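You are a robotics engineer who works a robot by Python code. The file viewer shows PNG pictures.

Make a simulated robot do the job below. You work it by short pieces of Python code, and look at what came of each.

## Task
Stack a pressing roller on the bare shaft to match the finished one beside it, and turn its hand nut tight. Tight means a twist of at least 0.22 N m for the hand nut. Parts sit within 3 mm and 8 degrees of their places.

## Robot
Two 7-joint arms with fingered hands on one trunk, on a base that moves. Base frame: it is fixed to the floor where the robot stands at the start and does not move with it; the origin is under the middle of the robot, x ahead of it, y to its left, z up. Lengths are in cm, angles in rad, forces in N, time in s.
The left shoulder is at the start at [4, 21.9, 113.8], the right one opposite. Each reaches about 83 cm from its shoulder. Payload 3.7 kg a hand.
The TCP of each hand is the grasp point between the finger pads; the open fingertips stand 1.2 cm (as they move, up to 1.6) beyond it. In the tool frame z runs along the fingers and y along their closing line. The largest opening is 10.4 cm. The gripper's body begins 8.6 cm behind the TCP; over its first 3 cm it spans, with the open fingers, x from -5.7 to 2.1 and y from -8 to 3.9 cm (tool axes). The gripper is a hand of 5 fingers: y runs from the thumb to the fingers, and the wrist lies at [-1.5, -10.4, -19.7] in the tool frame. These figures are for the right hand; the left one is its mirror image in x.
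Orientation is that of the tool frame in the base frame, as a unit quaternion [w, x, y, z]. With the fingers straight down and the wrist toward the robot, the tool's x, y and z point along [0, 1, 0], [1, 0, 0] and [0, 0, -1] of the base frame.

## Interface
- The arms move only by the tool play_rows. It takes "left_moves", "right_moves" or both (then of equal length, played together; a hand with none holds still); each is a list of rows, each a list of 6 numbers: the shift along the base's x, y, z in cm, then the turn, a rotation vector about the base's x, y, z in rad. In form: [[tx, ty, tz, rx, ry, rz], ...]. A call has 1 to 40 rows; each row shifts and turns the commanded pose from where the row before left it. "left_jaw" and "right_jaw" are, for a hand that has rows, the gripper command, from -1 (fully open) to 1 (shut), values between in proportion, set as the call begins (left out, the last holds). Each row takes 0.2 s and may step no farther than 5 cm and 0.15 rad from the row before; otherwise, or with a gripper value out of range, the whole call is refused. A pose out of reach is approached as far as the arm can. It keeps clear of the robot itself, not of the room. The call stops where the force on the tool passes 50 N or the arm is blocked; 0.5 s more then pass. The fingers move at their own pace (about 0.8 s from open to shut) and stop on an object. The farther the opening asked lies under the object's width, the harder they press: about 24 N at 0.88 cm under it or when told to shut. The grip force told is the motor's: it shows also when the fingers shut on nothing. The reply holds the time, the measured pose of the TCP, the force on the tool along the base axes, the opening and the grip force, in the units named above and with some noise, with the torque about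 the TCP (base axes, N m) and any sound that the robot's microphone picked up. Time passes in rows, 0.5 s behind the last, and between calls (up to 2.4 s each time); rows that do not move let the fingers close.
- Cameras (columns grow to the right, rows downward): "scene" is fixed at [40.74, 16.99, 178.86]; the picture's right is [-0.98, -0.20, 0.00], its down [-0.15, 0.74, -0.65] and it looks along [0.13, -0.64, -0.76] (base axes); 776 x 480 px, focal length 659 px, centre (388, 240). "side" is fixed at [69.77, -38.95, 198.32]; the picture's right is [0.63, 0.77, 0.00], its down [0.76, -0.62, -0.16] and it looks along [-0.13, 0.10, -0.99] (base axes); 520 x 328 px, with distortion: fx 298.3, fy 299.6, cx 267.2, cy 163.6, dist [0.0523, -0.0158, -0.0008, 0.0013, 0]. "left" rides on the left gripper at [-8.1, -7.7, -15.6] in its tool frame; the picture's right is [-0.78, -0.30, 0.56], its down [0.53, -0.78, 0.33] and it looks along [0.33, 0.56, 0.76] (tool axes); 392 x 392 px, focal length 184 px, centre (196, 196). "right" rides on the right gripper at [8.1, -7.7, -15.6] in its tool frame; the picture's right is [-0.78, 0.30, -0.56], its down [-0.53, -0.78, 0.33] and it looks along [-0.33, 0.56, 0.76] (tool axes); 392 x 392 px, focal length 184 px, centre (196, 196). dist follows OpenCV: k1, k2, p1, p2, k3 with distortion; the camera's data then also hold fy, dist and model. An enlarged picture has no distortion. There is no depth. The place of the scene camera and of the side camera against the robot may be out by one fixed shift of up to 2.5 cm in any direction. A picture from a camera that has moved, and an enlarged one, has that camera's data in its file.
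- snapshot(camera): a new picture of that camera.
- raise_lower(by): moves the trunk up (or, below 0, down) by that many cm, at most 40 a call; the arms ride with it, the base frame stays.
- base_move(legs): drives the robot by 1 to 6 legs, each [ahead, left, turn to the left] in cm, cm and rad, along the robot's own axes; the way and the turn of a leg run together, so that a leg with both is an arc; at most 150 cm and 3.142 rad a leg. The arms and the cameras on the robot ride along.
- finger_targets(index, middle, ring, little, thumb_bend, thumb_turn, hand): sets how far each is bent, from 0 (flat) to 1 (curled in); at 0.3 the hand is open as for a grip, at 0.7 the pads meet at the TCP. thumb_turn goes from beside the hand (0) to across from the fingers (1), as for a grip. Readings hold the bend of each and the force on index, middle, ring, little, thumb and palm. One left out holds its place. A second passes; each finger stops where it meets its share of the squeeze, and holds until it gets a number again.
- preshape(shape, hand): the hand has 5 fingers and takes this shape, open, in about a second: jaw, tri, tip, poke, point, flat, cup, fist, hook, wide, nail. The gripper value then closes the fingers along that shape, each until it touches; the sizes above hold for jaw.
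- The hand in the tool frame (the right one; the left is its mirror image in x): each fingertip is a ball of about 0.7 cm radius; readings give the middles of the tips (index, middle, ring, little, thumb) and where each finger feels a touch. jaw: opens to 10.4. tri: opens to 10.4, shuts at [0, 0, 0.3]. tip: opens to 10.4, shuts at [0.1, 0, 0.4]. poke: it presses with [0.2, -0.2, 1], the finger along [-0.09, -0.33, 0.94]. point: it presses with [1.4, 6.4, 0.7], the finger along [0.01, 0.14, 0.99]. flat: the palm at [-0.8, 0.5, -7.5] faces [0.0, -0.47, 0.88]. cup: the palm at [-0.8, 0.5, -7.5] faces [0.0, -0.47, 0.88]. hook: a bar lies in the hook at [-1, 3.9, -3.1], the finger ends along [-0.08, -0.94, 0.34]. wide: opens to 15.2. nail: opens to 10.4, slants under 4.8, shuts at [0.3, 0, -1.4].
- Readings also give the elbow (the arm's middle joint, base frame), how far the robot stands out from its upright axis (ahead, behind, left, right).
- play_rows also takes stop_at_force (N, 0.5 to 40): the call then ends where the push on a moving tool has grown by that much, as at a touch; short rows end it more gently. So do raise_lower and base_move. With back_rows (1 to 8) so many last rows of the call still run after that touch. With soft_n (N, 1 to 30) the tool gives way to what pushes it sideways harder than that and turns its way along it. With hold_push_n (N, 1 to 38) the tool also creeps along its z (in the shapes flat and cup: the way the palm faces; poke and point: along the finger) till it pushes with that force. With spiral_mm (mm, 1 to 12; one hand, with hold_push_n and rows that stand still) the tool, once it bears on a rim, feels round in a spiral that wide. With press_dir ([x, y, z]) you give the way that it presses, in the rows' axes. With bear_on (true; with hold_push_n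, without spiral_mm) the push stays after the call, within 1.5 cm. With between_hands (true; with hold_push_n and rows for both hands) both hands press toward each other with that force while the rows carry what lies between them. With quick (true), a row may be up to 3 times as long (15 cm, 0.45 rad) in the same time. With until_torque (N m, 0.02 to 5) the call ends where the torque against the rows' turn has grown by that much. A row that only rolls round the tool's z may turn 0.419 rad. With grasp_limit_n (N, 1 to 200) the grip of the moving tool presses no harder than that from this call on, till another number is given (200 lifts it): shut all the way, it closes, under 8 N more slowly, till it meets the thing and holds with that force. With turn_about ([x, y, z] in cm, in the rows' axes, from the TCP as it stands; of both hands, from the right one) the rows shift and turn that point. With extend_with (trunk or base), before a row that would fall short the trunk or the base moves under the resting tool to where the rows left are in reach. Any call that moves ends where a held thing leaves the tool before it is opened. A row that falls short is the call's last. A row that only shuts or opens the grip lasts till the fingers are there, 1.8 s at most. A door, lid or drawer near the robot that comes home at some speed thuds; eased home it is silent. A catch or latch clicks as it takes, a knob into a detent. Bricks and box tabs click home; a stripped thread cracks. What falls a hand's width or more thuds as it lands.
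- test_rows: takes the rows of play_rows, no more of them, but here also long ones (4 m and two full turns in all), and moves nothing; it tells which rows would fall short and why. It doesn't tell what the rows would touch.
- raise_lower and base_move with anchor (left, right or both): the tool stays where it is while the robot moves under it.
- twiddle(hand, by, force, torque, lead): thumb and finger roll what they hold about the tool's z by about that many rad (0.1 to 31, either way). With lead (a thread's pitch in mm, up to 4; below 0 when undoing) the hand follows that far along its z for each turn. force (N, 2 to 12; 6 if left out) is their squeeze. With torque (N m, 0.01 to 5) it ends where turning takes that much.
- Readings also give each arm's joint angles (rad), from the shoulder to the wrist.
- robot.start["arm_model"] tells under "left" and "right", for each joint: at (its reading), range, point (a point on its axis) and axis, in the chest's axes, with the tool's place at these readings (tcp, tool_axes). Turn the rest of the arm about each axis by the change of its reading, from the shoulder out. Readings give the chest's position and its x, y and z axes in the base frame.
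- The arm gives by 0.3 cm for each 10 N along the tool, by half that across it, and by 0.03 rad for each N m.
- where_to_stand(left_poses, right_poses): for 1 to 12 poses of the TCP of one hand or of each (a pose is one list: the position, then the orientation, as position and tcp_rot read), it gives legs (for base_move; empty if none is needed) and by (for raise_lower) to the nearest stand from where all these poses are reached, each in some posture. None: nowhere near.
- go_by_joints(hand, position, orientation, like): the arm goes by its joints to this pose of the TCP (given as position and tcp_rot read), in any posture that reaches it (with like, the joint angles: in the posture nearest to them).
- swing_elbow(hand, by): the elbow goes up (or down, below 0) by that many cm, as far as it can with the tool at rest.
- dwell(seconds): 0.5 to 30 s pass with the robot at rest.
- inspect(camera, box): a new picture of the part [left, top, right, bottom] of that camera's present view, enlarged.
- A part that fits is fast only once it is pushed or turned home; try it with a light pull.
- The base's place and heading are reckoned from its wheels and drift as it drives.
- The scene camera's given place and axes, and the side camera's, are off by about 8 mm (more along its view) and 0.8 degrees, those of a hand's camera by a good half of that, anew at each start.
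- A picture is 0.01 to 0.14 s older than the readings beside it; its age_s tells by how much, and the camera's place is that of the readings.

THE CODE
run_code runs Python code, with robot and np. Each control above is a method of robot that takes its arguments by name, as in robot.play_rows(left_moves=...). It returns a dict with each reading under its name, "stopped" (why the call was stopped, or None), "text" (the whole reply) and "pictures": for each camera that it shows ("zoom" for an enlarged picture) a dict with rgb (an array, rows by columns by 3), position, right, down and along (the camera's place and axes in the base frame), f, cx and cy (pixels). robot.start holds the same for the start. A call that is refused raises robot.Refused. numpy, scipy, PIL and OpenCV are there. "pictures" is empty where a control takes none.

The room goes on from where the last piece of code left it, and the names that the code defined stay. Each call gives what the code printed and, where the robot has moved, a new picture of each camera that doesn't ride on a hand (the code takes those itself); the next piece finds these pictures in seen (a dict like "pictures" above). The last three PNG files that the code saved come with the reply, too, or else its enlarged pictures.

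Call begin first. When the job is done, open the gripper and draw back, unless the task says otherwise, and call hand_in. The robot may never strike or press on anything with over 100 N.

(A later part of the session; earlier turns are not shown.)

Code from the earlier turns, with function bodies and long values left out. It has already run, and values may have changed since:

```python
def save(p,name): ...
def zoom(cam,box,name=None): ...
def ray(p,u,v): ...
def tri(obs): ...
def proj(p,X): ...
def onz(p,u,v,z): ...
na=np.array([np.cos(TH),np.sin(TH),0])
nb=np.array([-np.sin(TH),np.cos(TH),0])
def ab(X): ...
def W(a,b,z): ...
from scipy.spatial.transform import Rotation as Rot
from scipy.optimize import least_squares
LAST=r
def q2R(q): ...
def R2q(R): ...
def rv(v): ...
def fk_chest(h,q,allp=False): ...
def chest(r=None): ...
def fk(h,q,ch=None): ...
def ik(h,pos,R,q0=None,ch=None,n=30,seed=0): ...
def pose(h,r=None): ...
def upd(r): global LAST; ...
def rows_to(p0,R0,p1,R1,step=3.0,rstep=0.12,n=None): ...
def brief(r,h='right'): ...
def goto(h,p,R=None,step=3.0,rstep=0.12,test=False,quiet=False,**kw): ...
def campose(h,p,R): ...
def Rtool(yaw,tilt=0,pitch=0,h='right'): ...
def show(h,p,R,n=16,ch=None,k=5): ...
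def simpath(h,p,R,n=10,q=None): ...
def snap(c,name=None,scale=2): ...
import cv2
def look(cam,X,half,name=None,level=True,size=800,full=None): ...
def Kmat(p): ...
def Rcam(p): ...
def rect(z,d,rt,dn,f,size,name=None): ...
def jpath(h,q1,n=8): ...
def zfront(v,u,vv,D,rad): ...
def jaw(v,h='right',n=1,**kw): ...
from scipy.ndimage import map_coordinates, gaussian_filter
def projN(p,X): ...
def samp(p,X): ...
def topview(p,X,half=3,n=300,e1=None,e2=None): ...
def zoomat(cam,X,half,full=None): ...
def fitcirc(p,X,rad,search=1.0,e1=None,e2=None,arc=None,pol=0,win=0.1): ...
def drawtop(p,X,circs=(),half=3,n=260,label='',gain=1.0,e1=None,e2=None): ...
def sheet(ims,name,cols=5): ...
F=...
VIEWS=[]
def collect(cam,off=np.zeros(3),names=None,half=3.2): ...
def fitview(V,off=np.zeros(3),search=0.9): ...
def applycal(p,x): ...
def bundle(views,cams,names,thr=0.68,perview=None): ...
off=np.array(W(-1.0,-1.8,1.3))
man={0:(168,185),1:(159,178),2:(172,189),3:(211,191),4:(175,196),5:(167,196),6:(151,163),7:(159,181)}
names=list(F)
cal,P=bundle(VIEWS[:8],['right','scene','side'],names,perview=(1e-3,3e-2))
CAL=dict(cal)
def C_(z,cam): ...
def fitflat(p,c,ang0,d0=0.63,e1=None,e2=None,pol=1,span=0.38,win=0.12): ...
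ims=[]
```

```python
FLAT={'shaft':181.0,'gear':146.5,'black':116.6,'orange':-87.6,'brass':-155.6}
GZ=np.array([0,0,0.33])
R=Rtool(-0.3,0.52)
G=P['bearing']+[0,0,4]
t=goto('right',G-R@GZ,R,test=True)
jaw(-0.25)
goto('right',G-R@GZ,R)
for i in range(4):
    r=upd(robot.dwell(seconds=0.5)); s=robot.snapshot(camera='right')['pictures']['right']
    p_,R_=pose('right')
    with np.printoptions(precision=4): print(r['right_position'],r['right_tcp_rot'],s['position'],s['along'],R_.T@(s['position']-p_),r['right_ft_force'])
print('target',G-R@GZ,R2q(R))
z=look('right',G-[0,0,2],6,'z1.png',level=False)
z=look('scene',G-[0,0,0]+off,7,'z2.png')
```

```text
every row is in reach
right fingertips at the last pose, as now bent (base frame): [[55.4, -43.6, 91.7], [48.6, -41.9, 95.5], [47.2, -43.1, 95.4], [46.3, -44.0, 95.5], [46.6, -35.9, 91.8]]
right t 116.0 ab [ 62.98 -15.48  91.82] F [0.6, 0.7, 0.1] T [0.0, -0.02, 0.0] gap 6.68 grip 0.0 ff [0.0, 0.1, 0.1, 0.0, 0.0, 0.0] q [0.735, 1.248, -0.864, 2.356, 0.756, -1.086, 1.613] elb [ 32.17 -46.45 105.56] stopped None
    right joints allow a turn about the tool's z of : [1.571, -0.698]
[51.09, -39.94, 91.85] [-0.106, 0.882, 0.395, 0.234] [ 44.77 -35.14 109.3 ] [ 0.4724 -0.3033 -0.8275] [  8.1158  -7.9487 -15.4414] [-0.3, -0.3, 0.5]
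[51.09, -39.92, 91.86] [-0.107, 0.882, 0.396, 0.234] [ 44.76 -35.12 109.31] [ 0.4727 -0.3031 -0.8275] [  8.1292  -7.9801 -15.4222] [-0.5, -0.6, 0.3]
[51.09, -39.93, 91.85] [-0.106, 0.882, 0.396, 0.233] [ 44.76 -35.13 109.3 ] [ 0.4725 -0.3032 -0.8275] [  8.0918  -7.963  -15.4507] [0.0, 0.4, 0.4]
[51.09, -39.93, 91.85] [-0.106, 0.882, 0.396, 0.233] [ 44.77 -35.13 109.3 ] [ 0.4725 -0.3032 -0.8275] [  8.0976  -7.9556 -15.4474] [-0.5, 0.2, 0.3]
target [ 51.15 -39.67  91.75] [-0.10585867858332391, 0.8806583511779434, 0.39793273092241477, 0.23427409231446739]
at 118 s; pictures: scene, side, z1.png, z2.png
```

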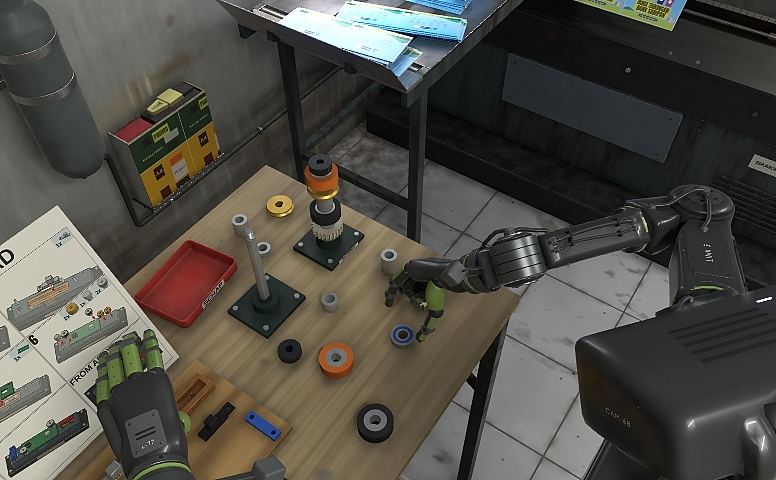

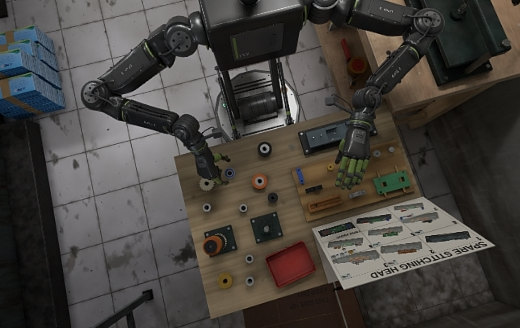

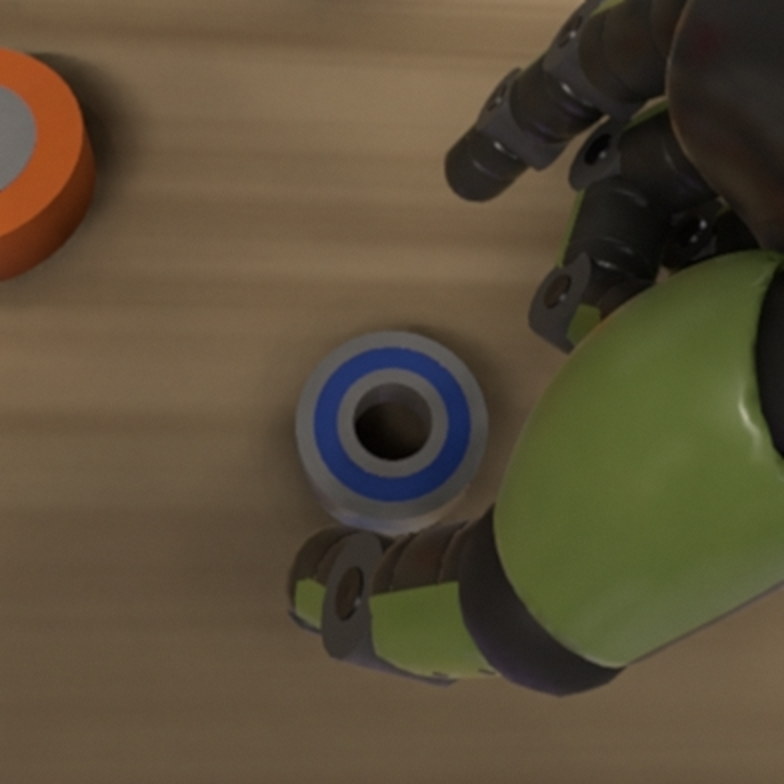

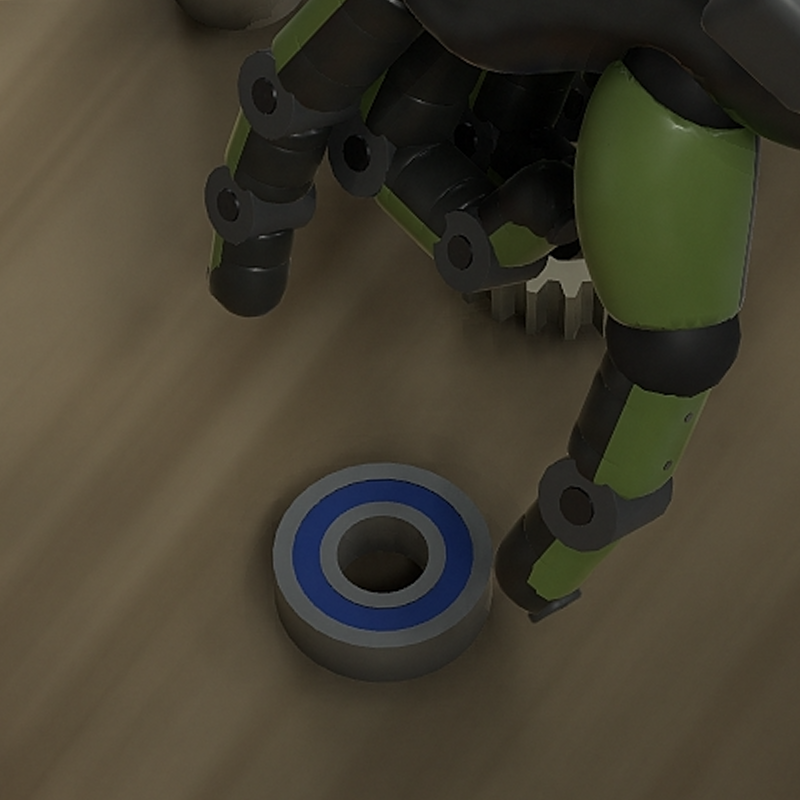

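```python
def err(h,p,R):
    p0,R0=pose(h); return np.array(p)-p0,Rot.from_matrix(R@R0.T).as_rotvec()
def fine(p,R,h='right',tol=0.04,rtol=0.004,n=5,verbose=True,gain=1.0,**kw):
    for i in range(n):
        d,w=err(h,p,R)
        if verbose: print('   err',np.round(ab(d),3).tolist(),np.round(w,4).tolist())
        if np.linalg.norm(d)<tol and np.linalg.norm(w)<rtol: break
        r=upd(robot.play_rows(**{h+'_moves':[[float(x) for x in gain*np.r_[d,w]],[0]*6]},**kw))
        if r['stopped']: print('stopped',r['stopped']); break
    return LAST
G=P['bearing']+[0,0,1.5]
goto('right',G-R@GZ,R,step=1,stop_at_force=3)
fine(G-R@GZ,R)
r=upd(robot.play_rows(right_moves=[[0,0,-0.1,0,0,0]]*30,stop_at_force=2.5)); brief(r); print(r['right_fingertips'])
r=upd(robot.dwell(seconds=1)); brief(r)
p_,R_=pose('right'); print([ab(p_+R_@np.array(t)) for t in r['right_fingertips']])
z=look('scene',G-[0,0,1]+off,7,'z2.png')
```

```text
right t 119.5 ab [ 62.84 -15.25  89.3 ] F [-0.5, 0.1, 0.1] T [0.02, -0.02, -0.01] gap 6.68 grip 0.1 ff [0.1, 0.1, 0.1, 0.0, 0.0, 0.0] q [0.663, 1.241, -0.892, 2.335, 0.66, -1.018, 1.632] elb [ 31.9  -46.66 105.16] stopped None
    right joints allow a turn about the tool's z of : [1.745, -0.698]
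   err [0.072, 0.015, -0.05] [-0.004, 0.0049, -0.0032]
   err [0.121, 0.004, 0.17] [0.0072, -0.005, 0.0059]
   err [-0.096, 0.071, -0.11] [-0.0045, 0.0026, -0.0056]
   err [-0.143, 0.006, 0.06] [0.0041, 0.0032, 0.0034]
   err [-0.044, 0.029, 0.13] [-0.0068, 0.0015, -0.0043]
right t 127.7 ab [ 62.67 -15.14  87.23] F [-1.3, 0.3, 0.5] T [0.02, 0.02, 0.0] gap 4.71 grip 6.7 ff [0.1, 0.0, 0.0, 0.0, 0.7, 0.0] q [0.632, 1.211, -0.929, 2.314, 0.586, -1.012, 1.656] elb [ 32.37 -46.23 104.02] stopped stopped in row 25 (right hand): the force on the tool changed by as much as was asked; the commanded pose now lies on the row's line, as far along as the tool got
    right_touch : [None, None, None, None, [-0.47, -3.32, 1.18]]
    right joints allow a turn about the tool's z of : [1.745, -0.698]
    stopped in row 25 (right hand) : the force on the tool changed by as much as was asked; the commanded pose now lies on the row's line, as far along as the tool got
[[0.1, 2.99, 0.37], [-0.91, -0.37, -5.25], [-2.52, -0.63, -5.97], [-3.62, -0.79, -6.62], [0.13, -3.06, 0.28]]
right t 129.0 ab [ 62.65 -15.16  87.24] F [0.1, 0.6, 0.0] T [0.04, 0.0, 0.03] gap 6.81 grip 0.1 ff [0.3, 0.1, 0.0, 0.1, 0.5, 0.0] q [0.632, 1.211, -0.929, 2.314, 0.586, -1.012, 1.656] elb [ 32.37 -46.23 104.02] stopped None
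    left_mean force : [-0.14, 0.09, 0.02]
    right_mean force : [0.11, 0.27, 0.56]
    right_touch : [None, None, None, None, [-0.51, -4.36, 1.13]]
[array([ 66.4 , -16.15,  86.95]), array([ 61.26, -18.02,  90.88]), array([ 60.53, -19.68,  90.91]), array([ 60.12, -20.86,  90.85]), array([ 58.71, -13.78,  86.96])]
at 129 s; pictures: scene, side, z2.png
```

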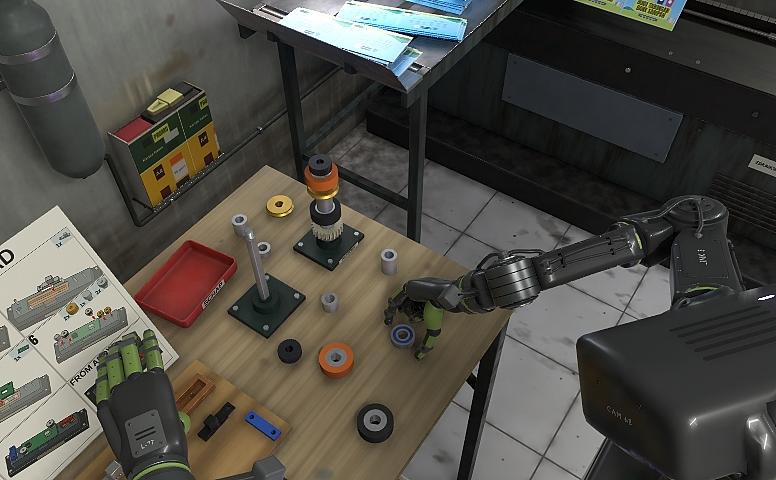

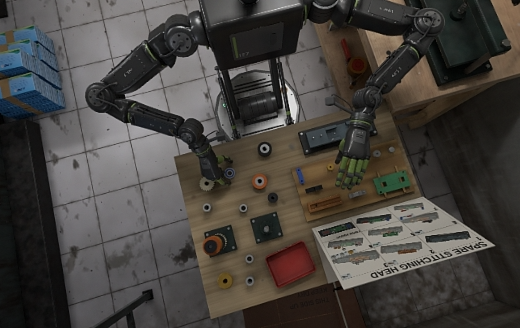

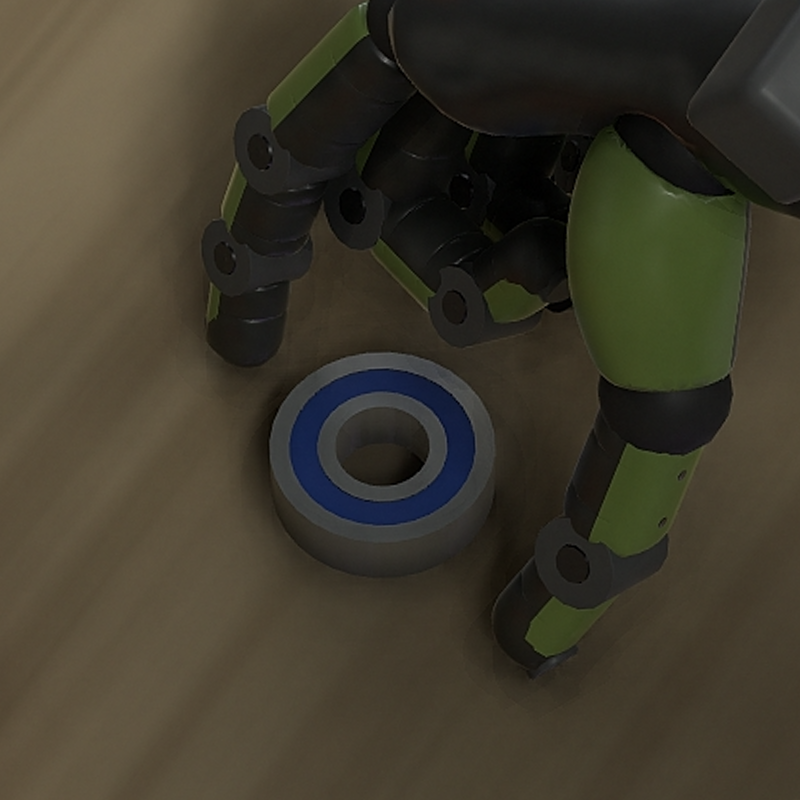

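```python
def bundle(views,cams,names,thr=0.68,perview=(1e-3,3e-2),zfix={},verbose=True):
    obs=[]
    for i,V in enumerate(views):
        for k,(c,rr,rms,inl) in V['fit'].items():
            if inl>=thr and k in names:
                z=V['z'][k]; obs.append((i,V['cam'],k,z,proj(z,c)))
    nc=len(cams); nv=len(views)
    x0=np.r_[np.zeros(6*nc),np.concatenate([F[k][0] for k in names]),np.zeros(6*nv)]
    def res(x,full=False):
        out=[]
        for i,cam,k,z,uv in obs:
            q=applycal(z,x[6*cams.index(cam):][:6]+(x[6*nc+3*len(names)+6*i:][:6] if cam in('right','left') else 0)); X=x[6*nc+3*names.index(k):][:3]
            dep=(X-q['position'])@q['along']
            out.append((proj(q,X)-uv)/z['f']*dep*abs(dep)/np.linalg.norm(X-q['position']))
        out=np.array(out)
        if full: return out
        pri=[x[6*j:6*j+6]/np.r_[[0.015]*3,[2.0 if c in('scene','side') else 0.5]*3] for j,c in enumerate(cams)]
        pv=x[6*nc+3*len(names):].reshape(-1,6)/np.r_[[perview[0]]*3,[perview[1]]*3]
        zf=[(x[6*nc+3*names.index(k)+2]-v)/0.02 for k,v in zfix.items()]
        return np.r_[out.ravel()/0.01,np.concatenate(pri),pv.ravel(),zf]
    o=least_squares(res,x0,loss='soft_l1',f_scale=2,x_scale='jac')
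    e=res(o.x,True); print('rms',np.sqrt((e**2).mean()),'max',np.abs(e).max())
    cal={c:o.x[6*j:6*j+6] for j,c in enumerate(cams)}
    P={k:o.x[6*nc+3*j:][:3] for j,k in enumerate(names)}
    if verbose:
        with np.printoptions(precision=4):
            for j,c in enumerate(cams): print(c,cal[c])
        for j,k in enumerate(names): print(k,ab(P[k]))
    return cal,P
cal,P=bundle(VIEWS[:8],['right','scene','side'],names,zfix={'bearing':87.2})
CAL.update(cal)
def step(d,w=(0,0,0),h='right',n=1,**kw):
    return upd(robot.play_rows(**{h+'_moves':[[float(x)/n for x in np.r_[d,w]]]*n},**kw))
step([0,0,2],n=2)
def rep(tag):
    p_,R_=pose('right'); print(tag,np.round(p_,2),np.round(Rot.from_matrix(R_@R.T).as_rotvec(),4).tolist(),LAST['right_joint angles'])
rep('start')
for i in range(3): step([0,0,0]); rep('zero')
for i in range(5): step([0.04,0,0]); rep('+x')
for i in range(5): step([-0.04,0,0]); rep('-x')
for i in range(4): step([0,0.04,0]); rep('+y')
for i in range(4): step([0,-0.04,0]); rep('-y')
```

```text
rms 0.002981391679986046 max 0.009528056064102485
right [ 0.0004  0.0028 -0.0025  0.1482 -0.3835 -0.3312]
scene [-0.0015 -0.01   -0.0025 -0.524   0.9047  0.0364]
side [ 0.0078  0.0028 -0.0101  1.3692  1.7569  1.6767]
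orange [68.75 -5.14 88.01]
black [57.48 -0.3  88.01]
bearing [ 62.97 -15.08  87.2 ]
B [ 76.6  -13.16  88.22]
A [ 73.25 -25.46  90.01]
gear [ 64.57 -24.03  87.4 ]
D [ 94.12 -15.32  87.21]
C [100.91 -16.75  89.11]
nut [75.71 -1.95 88.02]
brass [ 99.03 -25.2   87.21]
pat [ 85.69 -23.84 106.27]
shaft [ 85.34  -6.85 105.59]
start [ 51.   -39.49  89.09] [-0.0022, 0.0067, -0.002] [0.668, 1.229, -0.902, 2.344, 0.649, -1.047, 1.644]
zero [ 51.02 -39.49  89.09] [-0.0022, 0.0067, -0.002] [0.668, 1.229, -0.902, 2.344, 0.649, -1.047, 1.644]
zero [ 51.   -39.48  89.09] [-0.0022, 0.0067, -0.002] [0.668, 1.23, -0.902, 2.344, 0.648, -1.047, 1.644]
zero [ 51.   -39.49  89.08] [-0.0022, 0.0067, -0.002] [0.668, 1.23, -0.902, 2.344, 0.648, -1.047, 1.644]
+x [ 50.91 -39.32  89.26] [-0.0017, 0.0069, -0.0037] [0.672, 1.225, -0.902, 2.344, 0.649, -1.052, 1.644]
+x [ 51.02 -39.52  89.27] [-0.003, 0.0085, -0.0017] [0.674, 1.223, -0.902, 2.34, 0.651, -1.052, 1.641]
+x [ 51.07 -39.57  89.21] [-0.003, 0.0085, -0.0017] [0.674, 1.222, -0.902, 2.337, 0.653, -1.052, 1.639]
+x [ 51.07 -39.57  89.22] [-0.003, 0.0085, -0.0017] [0.674, 1.222, -0.901, 2.337, 0.653, -1.052, 1.639]
+x [ 51.18 -39.54  89.23] [-0.003, 0.0085, -0.0017] [0.675, 1.216, -0.902, 2.334, 0.653, -1.054, 1.637]
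-x [ 51.25 -39.45  89.3 ] [-0.003, 0.0085, -0.0017] [0.677, 1.218, -0.901, 2.335, 0.656, -1.056, 1.637]
-x [ 51.25 -39.45  89.3 ] [-0.003, 0.0085, -0.0017] [0.677, 1.218, -0.901, 2.335, 0.656, -1.056, 1.637]
-x [ 51.25 -39.46  89.3 ] [-0.003, 0.0085, -0.0017] [0.677, 1.218, -0.901, 2.335, 0.656, -1.056, 1.637]
-x [ 51.21 -39.44  89.3 ] [-0.003, 0.0085, -0.0017] [0.677, 1.218, -0.901, 2.337, 0.654, -1.056, 1.637]
-x [ 51.04 -39.44  89.32] [-0.003, 0.0085, -0.0017] [0.675, 1.22, -0.901, 2.339, 0.654, -1.056, 1.639]
+y [ 50.99 -39.41  89.32] [-0.003, 0.0085, -0.0017] [0.675, 1.22, -0.901, 2.34, 0.653, -1.056, 1.641]
+y [ 51.05 -39.46  89.31] [-0.003, 0.0085, -0.0017] [0.674, 1.222, -0.901, 2.342, 0.653, -1.056, 1.642]
+y [ 51.04 -39.46  89.31] [-0.003, 0.0085, -0.0017] [0.674, 1.222, -0.901, 2.342, 0.653, -1.056, 1.642]
+y [ 50.96 -39.32  89.4 ] [-0.003, 0.0085, -0.0017] [0.672, 1.222, -0.901, 2.346, 0.649, -1.059, 1.646]
-y [ 51.02 -39.49  89.27] [-0.003, 0.0085, -0.0017] [0.67, 1.222, -0.901, 2.34, 0.648, -1.054, 1.642]
-y [ 51.04 -39.38  89.28] [-0.003, 0.0085, -0.0017] [0.674, 1.218, -0.901, 2.34, 0.651, -1.059, 1.642]
-y [ 51.01 -39.34  89.35] [-0.003, 0.0085, -0.0017] [0.672, 1.222, -0.901, 2.34, 0.651, -1.056, 1.641]
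-y [ 51.09 -39.53  89.31] [-0.003, 0.0085, -0.0017] [0.672, 1.223, -0.899, 2.339, 0.653, -1.052, 1.639]
at 138 s; pictures: scene, side
```

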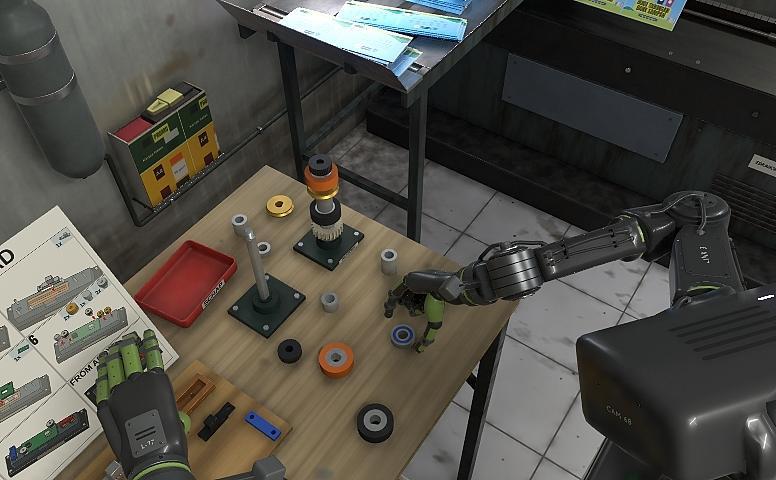

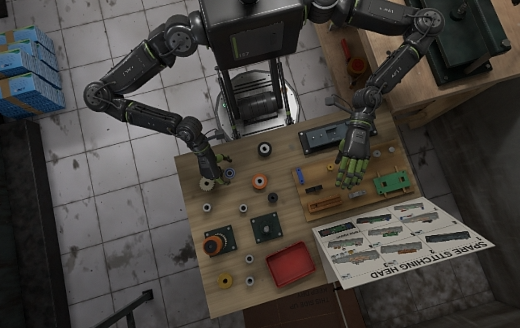

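```python
def tips(h='right'):
    p_,R_=pose(h); t=LAST[h+'_fingertips']; return p_+R_@np.array(t[0]),p_+R_@np.array(t[4])
def settle(p,R,h='right',tol=0.1,n=4,zw=1.0,**kw):
    for i in range(n):
        d,w=err(h,p,R)
        if np.linalg.norm(d*[1,1,zw])<tol and np.linalg.norm(w)<0.012: break
        r=step(0.7*d,0.5*w if np.linalg.norm(w)>0.008 else 0*w,h=h,**kw)
        if r['stopped']: print('stopped',r['stopped']); break
    d,w=err(h,p,R); print('   err',np.round(ab(d),2).tolist(),np.round(w,4).tolist())
G=P['bearing'].copy(); G[2]=87.0
jaw(-0.1)
goto('right',G-R@GZ+[0,0,0.4],R,step=0.5)
settle(G-R@GZ+[0,0,0.4],R)
step([0,0,-0.35],n=3); brief(LAST); print([ab(t) for t in tips()])
```

```text
right t 140.0 ab [ 62.83 -15.18  87.63] F [0.2, -0.2, -0.5] T [0.01, -0.01, 0.0] gap 5.5 grip 0.0 ff [0.0, 0.0, 0.0, 0.0, 0.0, 0.1] q [0.628, 1.215, -0.913, 2.314, 0.595, -1.007, 1.653] elb [ 31.99 -46.41 104.3 ] stopped None
    right joints allow a turn about the tool's z of : [1.745, -0.698]
   err [0.08, -0.0, 0.01] [0.0011, -0.0008, 0.0048]
right t 141.2 ab [ 62.97 -15.35  87.38] F [0.0, 0.2, -0.5] T [0.01, 0.0, -0.01] gap 5.5 grip 0.2 ff [0.1, 0.0, 0.0, 0.0, 0.0, 0.0] q [0.621, 1.213, -0.916, 2.309, 0.586, -0.998, 1.653] elb [ 32.1  -46.33 104.49] stopped None
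    right joints allow a turn about the tool's z of : [1.745, -0.698]
[array([ 66.41, -16.09,  87.06]), array([ 59.41, -14.12,  87.11])]
at 141 s; pictures: scene, side
```

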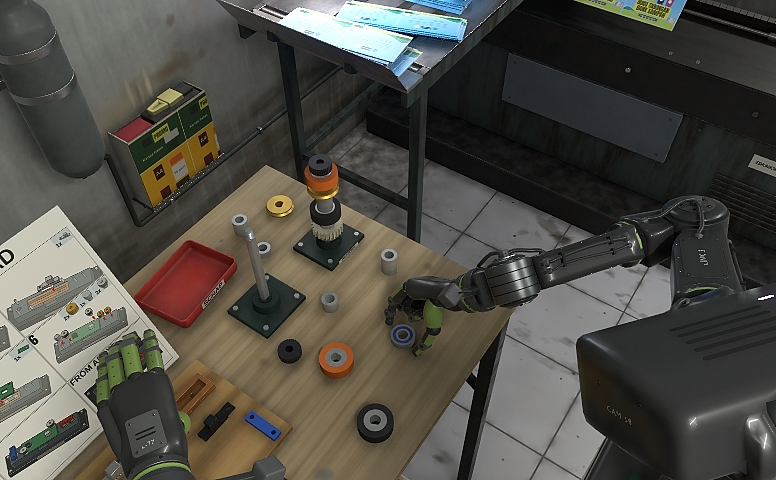

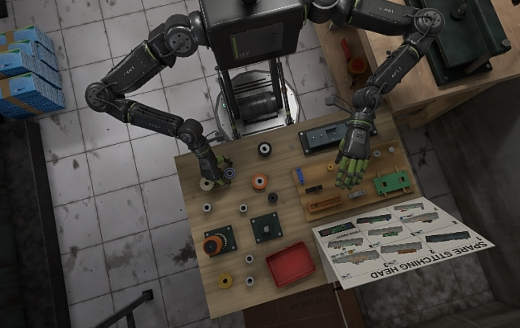

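```python
def lookc(cam,X,half,name=None,size=800,level=True):
    """as look, but with the calibrated camera"""
    full=robot.snapshot(camera=cam)['pictures'][cam]; p=C_(full,cam)
    X=np.array(X,float); o=np.array(p['position']); d=X-o; dist=np.linalg.norm(d); d/=dist
    up=np.array([0,0,1.]) if abs(d[2])<0.97 else na
    rt=np.cross(d,up); rt/=np.linalg.norm(rt); dn=np.cross(d,rt)
    cs=np.array([proj(p,X+half*(i*rt+j*dn)) for i in(-1,1) for j in(-1,1)])
    H,Wd=p['rgb'].shape[:2]
    box=[int(max(0,cs[:,0].min())),int(max(0,cs[:,1].min())),int(min(Wd,cs[:,0].max()+1)),int(min(H,cs[:,1].max()+1))]
    z=C_(zoom(cam,box),cam)
    return rect(z,d,rt,dn,size/2*dist/half,size,name)
def mark(v,pts,rad=0.7):
    im=v['rgb'].copy()
    for X in pts:
        u=proj(v,X); rr=v['f']*rad/np.linalg.norm(X-v['position'])
        cv2.circle(im,(int(u[0]),int(u[1])),int(rr),(255,0,0),1)
    return im
a=lookc('right',G,5,size=600); b=lookc('scene',G,5,size=600)
sheet([mark(a,tips()),mark(b,tips())],'z1.png',2)
```

```text
at 141 s; pictures: z1.png
```

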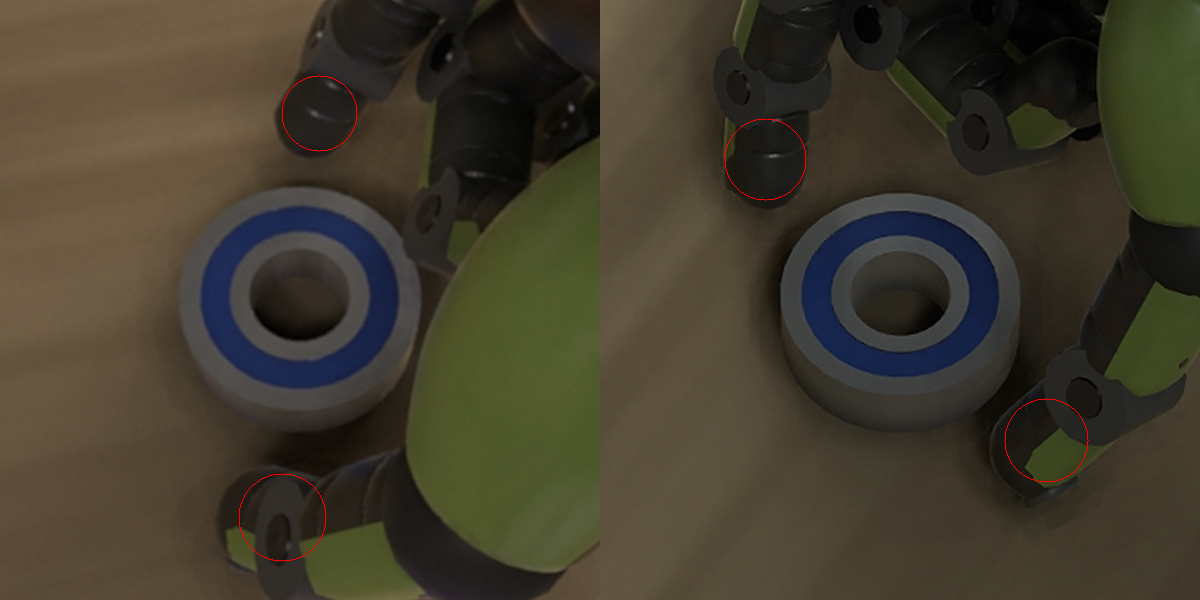

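```python
step([0,0,-0.12]); brief(LAST)
r=jaw(1,n=2,grasp_limit_n=12); brief(r); print(r['right_fingertips'],[ab(t) for t in tips()])
a=lookc('right',G,4,size=600); b=lookc('scene',G,4,size=600)
sheet([mark(a,tips()),mark(b,tips())],'z1.png',2)
```

```text
right t 141.6 ab [ 62.93 -15.34  87.37] F [-0.2, 0.3, -1.3] T [0.0, 0.0, 0.02] gap 5.5 grip 0.1 ff [0.0, 0.1, 0.1, 0.0, 0.1, 0.0] q [0.62, 1.215, -0.916, 2.311, 0.585, -1.0, 1.655] elb [ 31.89 -46.12 104.53] stopped None
    right joints allow a turn about the tool's z of : [1.745, -0.698]
right t 143.5 ab [ 62.96 -15.15  87.28] F [1.2, 0.0, 0.0] T [-0.02, -0.02, 0.02] gap 3.58 grip 12.0 ff [10.4, 0.0, 0.0, 0.1, 10.4, 0.0] q [0.62, 1.211, -0.916, 2.309, 0.583, -1.002, 1.655] elb [ 32.07 -46.31 104.27] stopped None
    left_mean force : [-0.07, -0.15, 0.02]
    right_mean force : [-0.07, -0.14, 0.04]
    right_touch : [[-0.14, 1.86, 0.26], None, None, None, [0.18, -1.98, 0.36]]
    right joints allow a turn about the tool's z of : [1.745, -0.698]
[[0.04, 2.22, 0.45], [-0.94, -0.44, -5.38], [-2.49, -0.7, -6.05], [-3.62, -0.84, -6.72], [0.03, -2.56, 0.39]] [array([ 65.15, -15.57,  86.91]), array([ 60.58, -14.17,  86.96])]
at 144 s; pictures: scene, side, z1.png
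```

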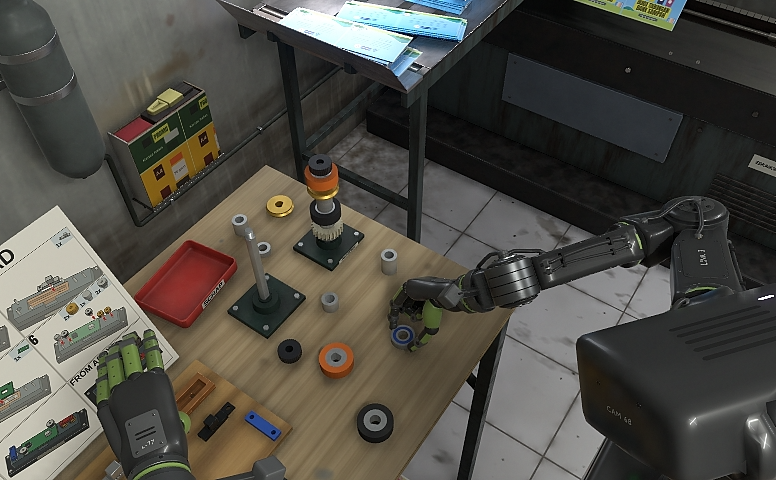

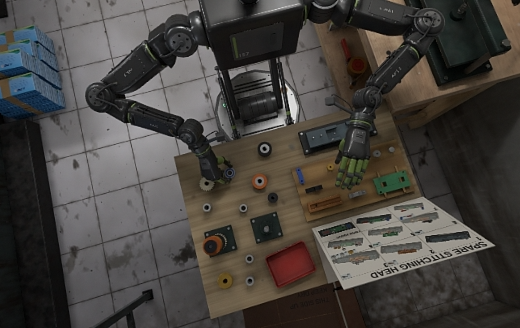

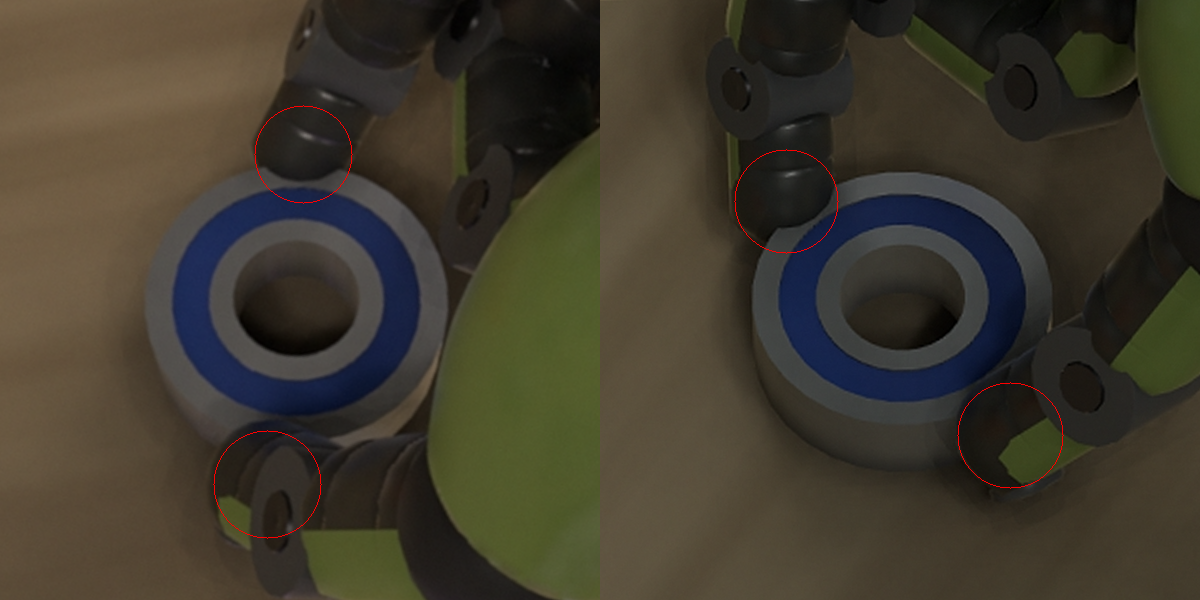

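```python
def basis(n):
    e1=na-n*(na@n); e1/=np.linalg.norm(e1); return e1,np.cross(n,e1)
def fitpose(z,X,n,circs,win=0.1,its=4,fixn=False):
    """circs: (radius, height along n, polarity); returns centre, normal, rms, inlier share"""
    X=np.array(X,float); n=np.array(n,float); th=np.linspace(0,2*np.pi,144,endpoint=False); o=np.array(z['position'])
    for it in range(its):
        e1,e2=basis(n); U=np.cos(th)[:,None]*e1+np.sin(th)[:,None]*e2
        D=[];RR=[];HH=[]
        for rad,hh,pol in circs:
            rs=rad+np.linspace(-win,win,61)
            I=samp(z,X+hh*n+rs[None,:,None]*U[:,None]); I=gaussian_filter(I,(0.7,2.5,0)); dI=I[:,2:]-I[:,:-2]
            g=np.linalg.norm(dI,axis=-1) if pol==0 else pol*dI.sum(-1)
            k=g.argmax(1); w=g.max(1); ok=(k>0)&(k<58)&(w>0.3*np.median(w))
            D.append((X+hh*n+rs[1:-1][k][:,None]*U-o)[ok]); RR+= [rad]*ok.sum(); HH+=[hh]*ok.sum()
        D=np.concatenate(D); RR=np.array(RR); HH=np.array(HH)
        def res(x):
            nn=n+x[3]*e1+x[4]*e2; nn/=np.linalg.norm(nn); c=X+x[:3]+HH[:,None]*nn
            t=((c-o)@nn)/(D@nn); return np.r_[np.linalg.norm(o+D*t[:,None]-c,axis=1)-RR, x[3:]*(100 if fixn else 0.01),x[:3]*0.005]
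        s=least_squares(res,np.zeros(5),loss='cauchy',f_scale=0.02 if it==0 else 0.008)
        X=X+s.x[:3]; n=n+s.x[3]*e1+s.x[4]*e2; n/=np.linalg.norm(n)
    e=np.abs(s.fun[:-5]); inl=e<0.02
    return X,n,float(np.sqrt((e[inl]**2).mean())),float(inl.sum()/(144*len(circs)))
UP=np.array([0,0,1.])
z=C_(VIEWS[0]['z']['bearing'],'right')
for rad in [0.83,1.17,1.62,2.0]: print(fitcirc(z,P['bearing'],rad,search=0,win=0.12)[1:])
z=C_(VIEWS[0]['z']['B'],'right')
for rad in [0.83,1.4]: print(fitcirc(z,P['B'],rad,search=0,win=0.12)[1:])
p0,R0=pose('right'); HELD={'c':R0.T@(P['bearing']-p0),'n':R0.T@UP}
step([0,0,1.5],n=3); brief(LAST)
```

```text
(np.float64(0.8267363710380413), 0.0041046610919038265, 1.0)
(np.float64(1.1484924301804553), 0.000944875362649661, 1.0)
(np.float64(1.637974855933585), 0.0015357265712527997, 1.0)
(np.float64(1.9940574964300086), 0.0025693708395294603, 0.85)
(np.float64(0.82999425743388), 0.00308870020672388, 1.0)
(np.float64(1.3957651935539266), 0.004802576420875824, 0.9166666666666666)
right t 144.6 ab [ 62.87 -15.15  88.83] F [0.9, 0.1, -0.8] T [-0.02, 0.01, 0.01] gap 3.52 grip 12.2 ff [10.3, 0.0, 0.1, 0.0, 10.3, 0.0] q [0.649, 1.223, -0.897, 2.332, 0.632, -1.031, 1.644] elb [ 32.13 -46.27 105.18] stopped None
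    right_touch : [[-0.13, 1.92, 0.35], None, None, None, [0.13, -2.0, 0.31]]
    right joints allow a turn about the tool's z of : [1.745, -0.698]
at 145 s; pictures: scene, side
```

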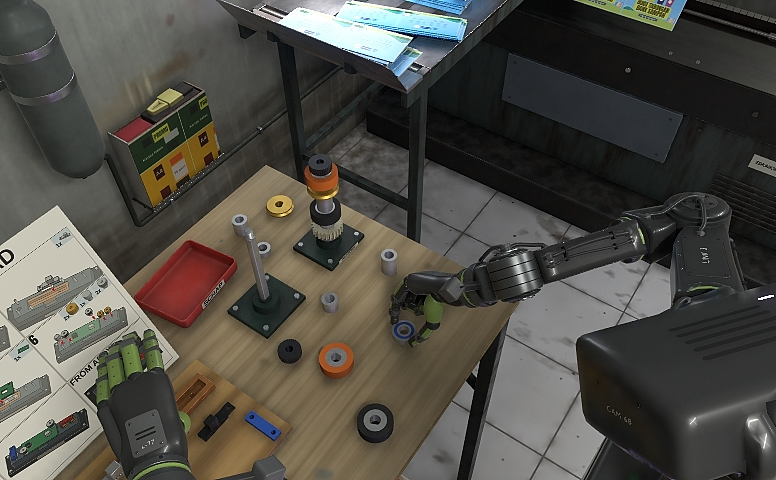

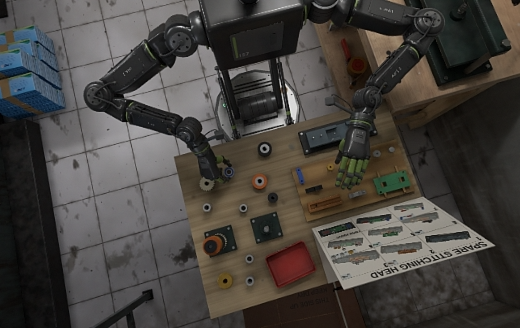

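```python
CIRC={'bearing':[(1.638,0,0),(1.149,0,0),(0.828,0,1)],'gear':[(0.828,0,1)],'B':[(0.83,0,1),(1.396,0,0)],'black':[(1.70,0,-1),(0.828,0,1),(2.694,0,0)],'orange':[(1.697,0,0),(0.828,0,1),(2.694,0,0)],'brass':[(0.828,0,1),(2.392,0,0)],'nut':[(0.63,0,1)]}
CIRC['A']=CIRC['D']=CIRC['B']
THICK={'bearing':1.2,'gear':1.4,'B':2.2,'black':2.0,'A':4.0,'brass':1.2,'D':1.2,'orange':2.0,'nut':2.0}
RAD={'bearing':2.0,'gear':2.8,'B':1.4,'black':2.7,'A':1.4,'brass':2.7,'D':1.4,'orange':2.7,'nut':1.9}
def zc(cam,X,half):
    full=robot.snapshot(camera=cam)['pictures'][cam]; p=C_(full,cam)
    z=zoomat(cam,X,half,p)
    return None if z is None else C_(z,cam)
def fitpart(k,cam,X,n,search=0.5,fixn=False):
    z=zc(cam,X,RAD[k]+0.7); e1,e2=basis(n); rad,_,pol=CIRC[k][0]
    c=fitcirc(z,X,rad,search=search,e1=e1,e2=e2,pol=pol)[0] if search else X
    c,n,rms,inl=fitpose(z,c,n,CIRC[k],fixn=fixn)
    e1,e2=basis(n)
    im=drawtop(z,c,[(c,x[0]) for x in CIRC[k]],half=RAD[k]+0.5,n=400,label=cam,e1=e1,e2=e2,gain=1.3)
    print('  %s %s c'%(k,cam),ab(c),'tilt deg',np.degrees(ab(n)[:2]),'rms %.4f inl %.2f'%(rms,inl))
    return c,n,z,im
def held():
    p0,R0=pose('right'); return p0+R0@HELD['c'],R0@HELD['n']
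def measure(k,cams=('right','scene'),name='z1.png',fixn=False,search=0.5):
    X,n=held(); p0,R0=pose('right'); ims=[]; out={}
    print('  predicted',ab(X),np.degrees(ab(n)[:2]))
    for cam in cams:
        c,nn,z,im=fitpart(k,cam,X,n,fixn=fixn,search=search); ims.append(im); out[cam]=(c,nn,z)
        if cam=='right':
            HELD['c']=R0.T@(c-p0); HELD['n']=R0.T@nn; X,n=c,nn
            if k in FLAT and 'f' in HELD:
                e1,e2=basis(nn); f=R0@HELD['f']; a,d,q=fitflat(z,c,np.arctan2(f@e2,f@e1),e1=e1,e2=e2)
                print('  flat %.1f d %.3f q %.2f'%(np.degrees(a),d,q)); HELD['f']=R0.T@(np.cos(a)*e1+np.sin(a)*e2)
    if name: sheet(ims,name,len(ims))
    print('  in tool',HELD['c'],HELD['n'])
    return out
o=measure('bearing')
```

```text
predicted [ 62.88 -15.08  88.75] [ 0. -0.]
  bearing right c [ 62.85 -15.01  88.83] tilt deg [ 0.68 -0.49] rms 0.0037 inl 0.95
  bearing scene c [ 62.69 -15.    88.87] tilt deg [ 0.62 -0.33] rms 0.0055 inl 0.90
  in tool [ 0.11 -0.06  0.06] [ 0.49  0.01 -0.87]
at 145 s; pictures: z1.png
```

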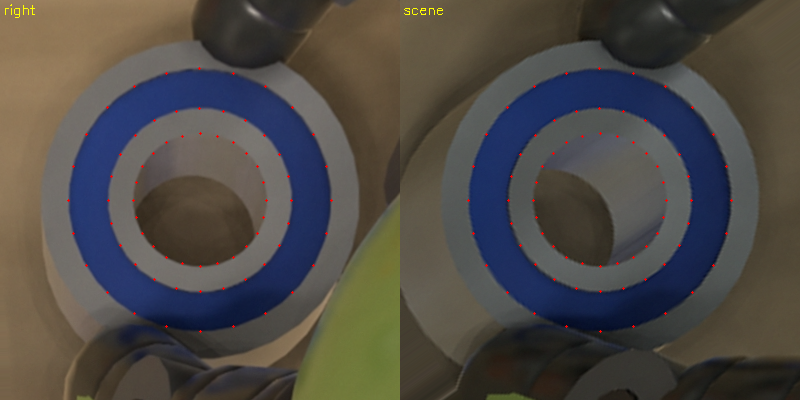

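```python
SHT=P['shaft'].copy()
def Rlevel(Rguess,flat_to=None):
    """tool orientation near Rguess that makes the held part level (and turns its flat)"""
    n=Rguess@HELD['n']; ax=np.cross(n,UP); Rn=rv(ax/np.linalg.norm(ax)*np.arcsin(np.linalg.norm(ax)))@Rguess
    if flat_to is not None:
        f=Rn@HELD['f']; a=np.arctan2(f@nb,f@na); da=(np.radians(flat_to)-a+np.pi)%(2*np.pi)-np.pi
        Rn=rv([0,0,da])@Rn
    return Rn
def tcp_for(c,Rn): return np.array(c)-Rn@HELD['c']
Rp=Rlevel(Rtool(-0.3,0.52))
p0,R0=pose('right')
goto('right',W(68,-13,110),Rp,quiet=True)
c=SHT+[0,0,THICK['bearing']+1.5]
goto('right',tcp_for(c,Rp)+[0,0,1],Rp,step=2.5,quiet=True)
goto('right',tcp_for(c,Rp),Rp,step=0.5)
settle(tcp_for(c,Rp),Rp)
o=measure('bearing')
a=lookc('right',SHT+[0,0,1],3.5,size=600); b=lookc('scene',SHT+[0,0,1],3.5,size=600); l=lookc('left',SHT+[0,0,1],4.5,size=600)
def circ3(v,X,rad,im=None,col=(255,0,0),n=UP):
    im=v['rgb'].copy() if im is None else im; e1,e2=basis(n)
    for t in np.linspace(0,2*np.pi,24,endpoint=False):
        u=proj(v,X+rad*(np.cos(t)*e1+np.sin(t)*e2))-0.5; cv2.circle(im,(int(round(u[0])),int(round(u[1]))),1,col,-1)
    return im
sheet([circ3(v,SHT-[0,0,1.5],0.8,circ3(v,SHT,0.48)) for v in (a,b,l)],'z2.png',3)
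```

```text
right t 150.3 ab [ 85.52  -7.04 108.22] F [0.0, -0.2, 0.0] T [0.0, 0.01, -0.02] gap 0.0 grip 12.1 ff [0.0, 0.0, 0.1, 0.0, 0.1, 0.0] q [1.389, 0.496, -0.899, 1.396, 0.911, -1.368, 1.18] elb [ 52.23 -30.86 110.64] stopped None
    right joints allow a turn about the tool's z of : [1.222, -1.745]
   err [0.04, 0.08, -0.01] [0.0007, -0.0013, 0.0046]
  predicted [ 85.3   -6.93 108.3 ] [0.05 0.07]
  bearing right c [ 84.38  -6.92 110.06] tilt deg [13.07  4.23] rms 0.0095 inl 0.23
  bearing scene c [ 85.99  -8.36 107.84] tilt deg [10.14 10.29] rms 0.0105 inl 0.25
  in tool [ 0.74 -0.92 -1.62] [ 0.6   0.21 -0.78]
at 158 s; pictures: scene, side, z1.png, z2.png
```

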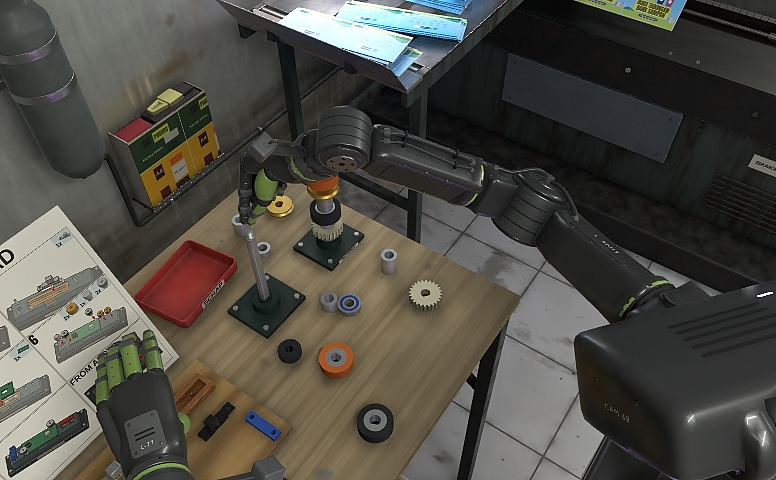

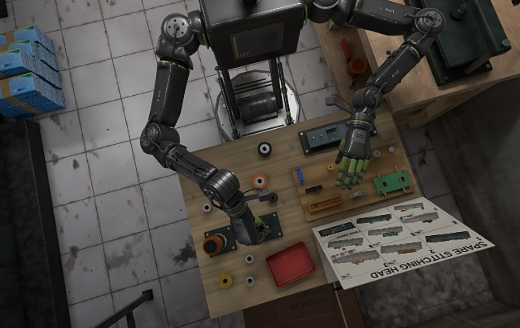

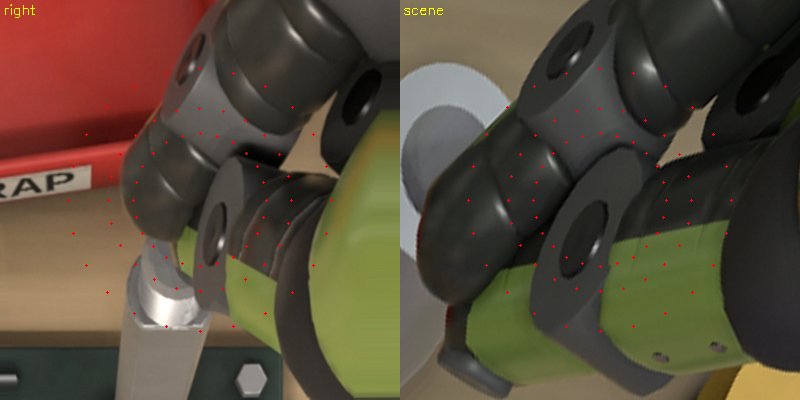

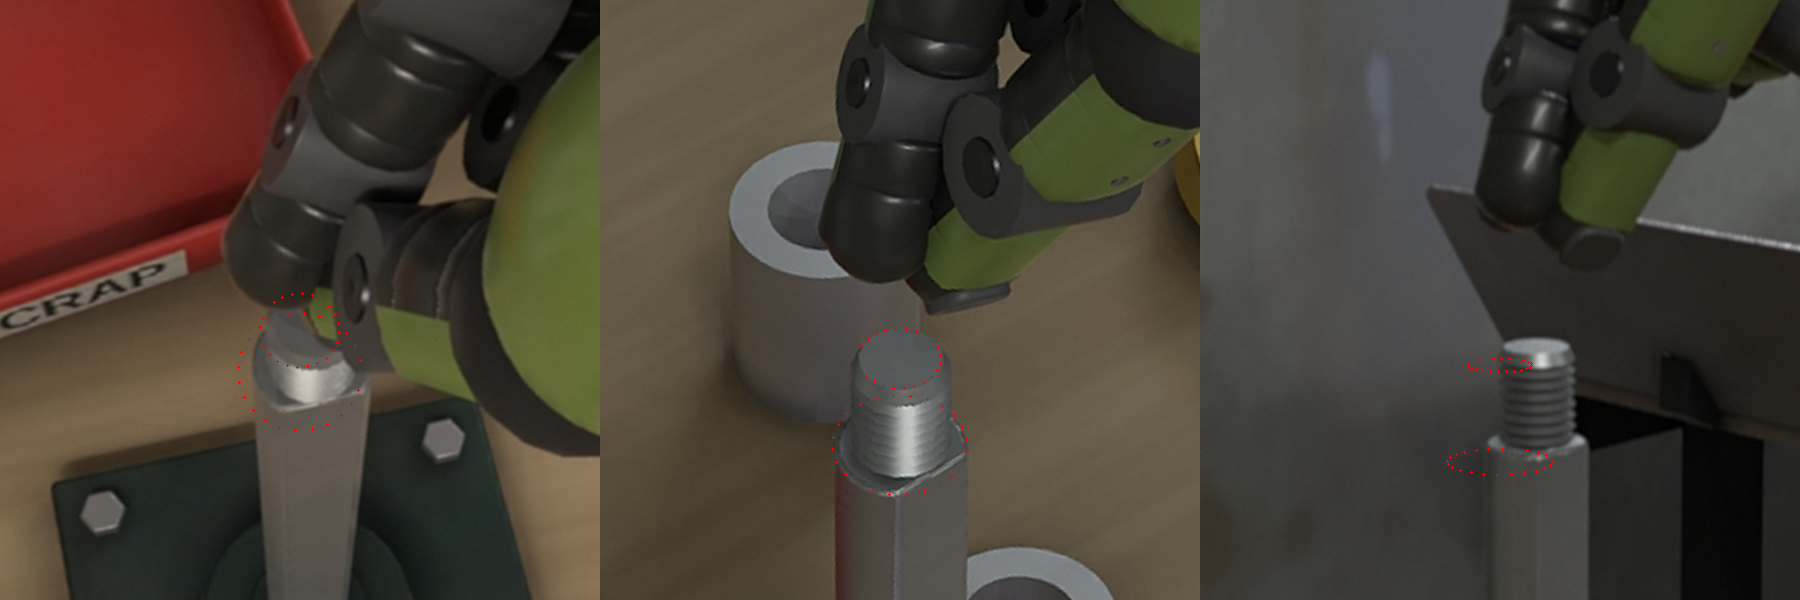

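```python
LOG=[]
def upd(r):
    global LAST
    if 'right_position' in r:
        LAST=r; LOG.append({k:v for k,v in r.items() if k!='pictures'})
        ex={k:v for k,v in r.items() if 'sound' in k or 'heard' in k}
        if r['stopped'] or ex: print('!!',r['stopped'],ex)
    return r
step([0,0,4],n=2)
jaw(-0.3)
goto('right',W(76,-10,112),Rtool(-0.3,0.52),quiet=True)
full=C_(robot.snapshot(camera='scene')['pictures']['scene'],'scene')
Xb=onz(full,349,302,87.2); print(ab(Xb))
ims=[]
for k,X in [('bearing',Xb),('B',P['B']),('orange',P['orange']),('A',P['A'])]:
    print(k,'was',ab(P[k]))
    for cam in ['right','scene']:
        try:
            c,n,z,im=fitpart(k,cam,X,UP,search=0.8); ims.append(im)
        except Exception as e: print(e)
sheet(ims,'z1.png',4)
b=lookc('scene',Xb,6,'z2.png')
```

```text
[ 74.07 -15.06  87.2 ]
bearing was [ 62.97 -15.08  87.2 ]
  bearing right c [ 73.84 -15.04  87.27] tilt deg [-4.8   3.95] rms 0.0065 inl 0.51
  bearing scene c [ 73.77 -14.79  87.47] tilt deg [ 0.08 -0.04] rms 0.0052 inl 1.00
B was [ 76.6  -13.16  88.22]
  B right c [ 75.78 -13.59  89.38] tilt deg [12.8   1.46] rms 0.0087 inl 0.26
  B scene c [ 76.68 -13.07  88.28] tilt deg [ 0.01 -0.03] rms 0.0045 inl 0.83
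orange was [68.75 -5.14 88.01]
  orange right c [68.71 -5.25 88.06] tilt deg [-0.06  0.76] rms 0.0035 inl 0.91
  orange scene c [68.77 -5.15 87.96] tilt deg [ 0.24 -0.36] rms 0.0078 inl 0.83
A was [ 73.25 -25.46  90.01]
  A right c [ 73.19 -25.55  90.07] tilt deg [ 0.16 -0.15] rms 0.0031 inl 0.95
  A scene c [ 73.22 -25.42  90.05] tilt deg [ 0.   -0.04] rms 0.0037 inl 1.00
at 163 s; pictures: scene, side, z1.png, z2.png
```

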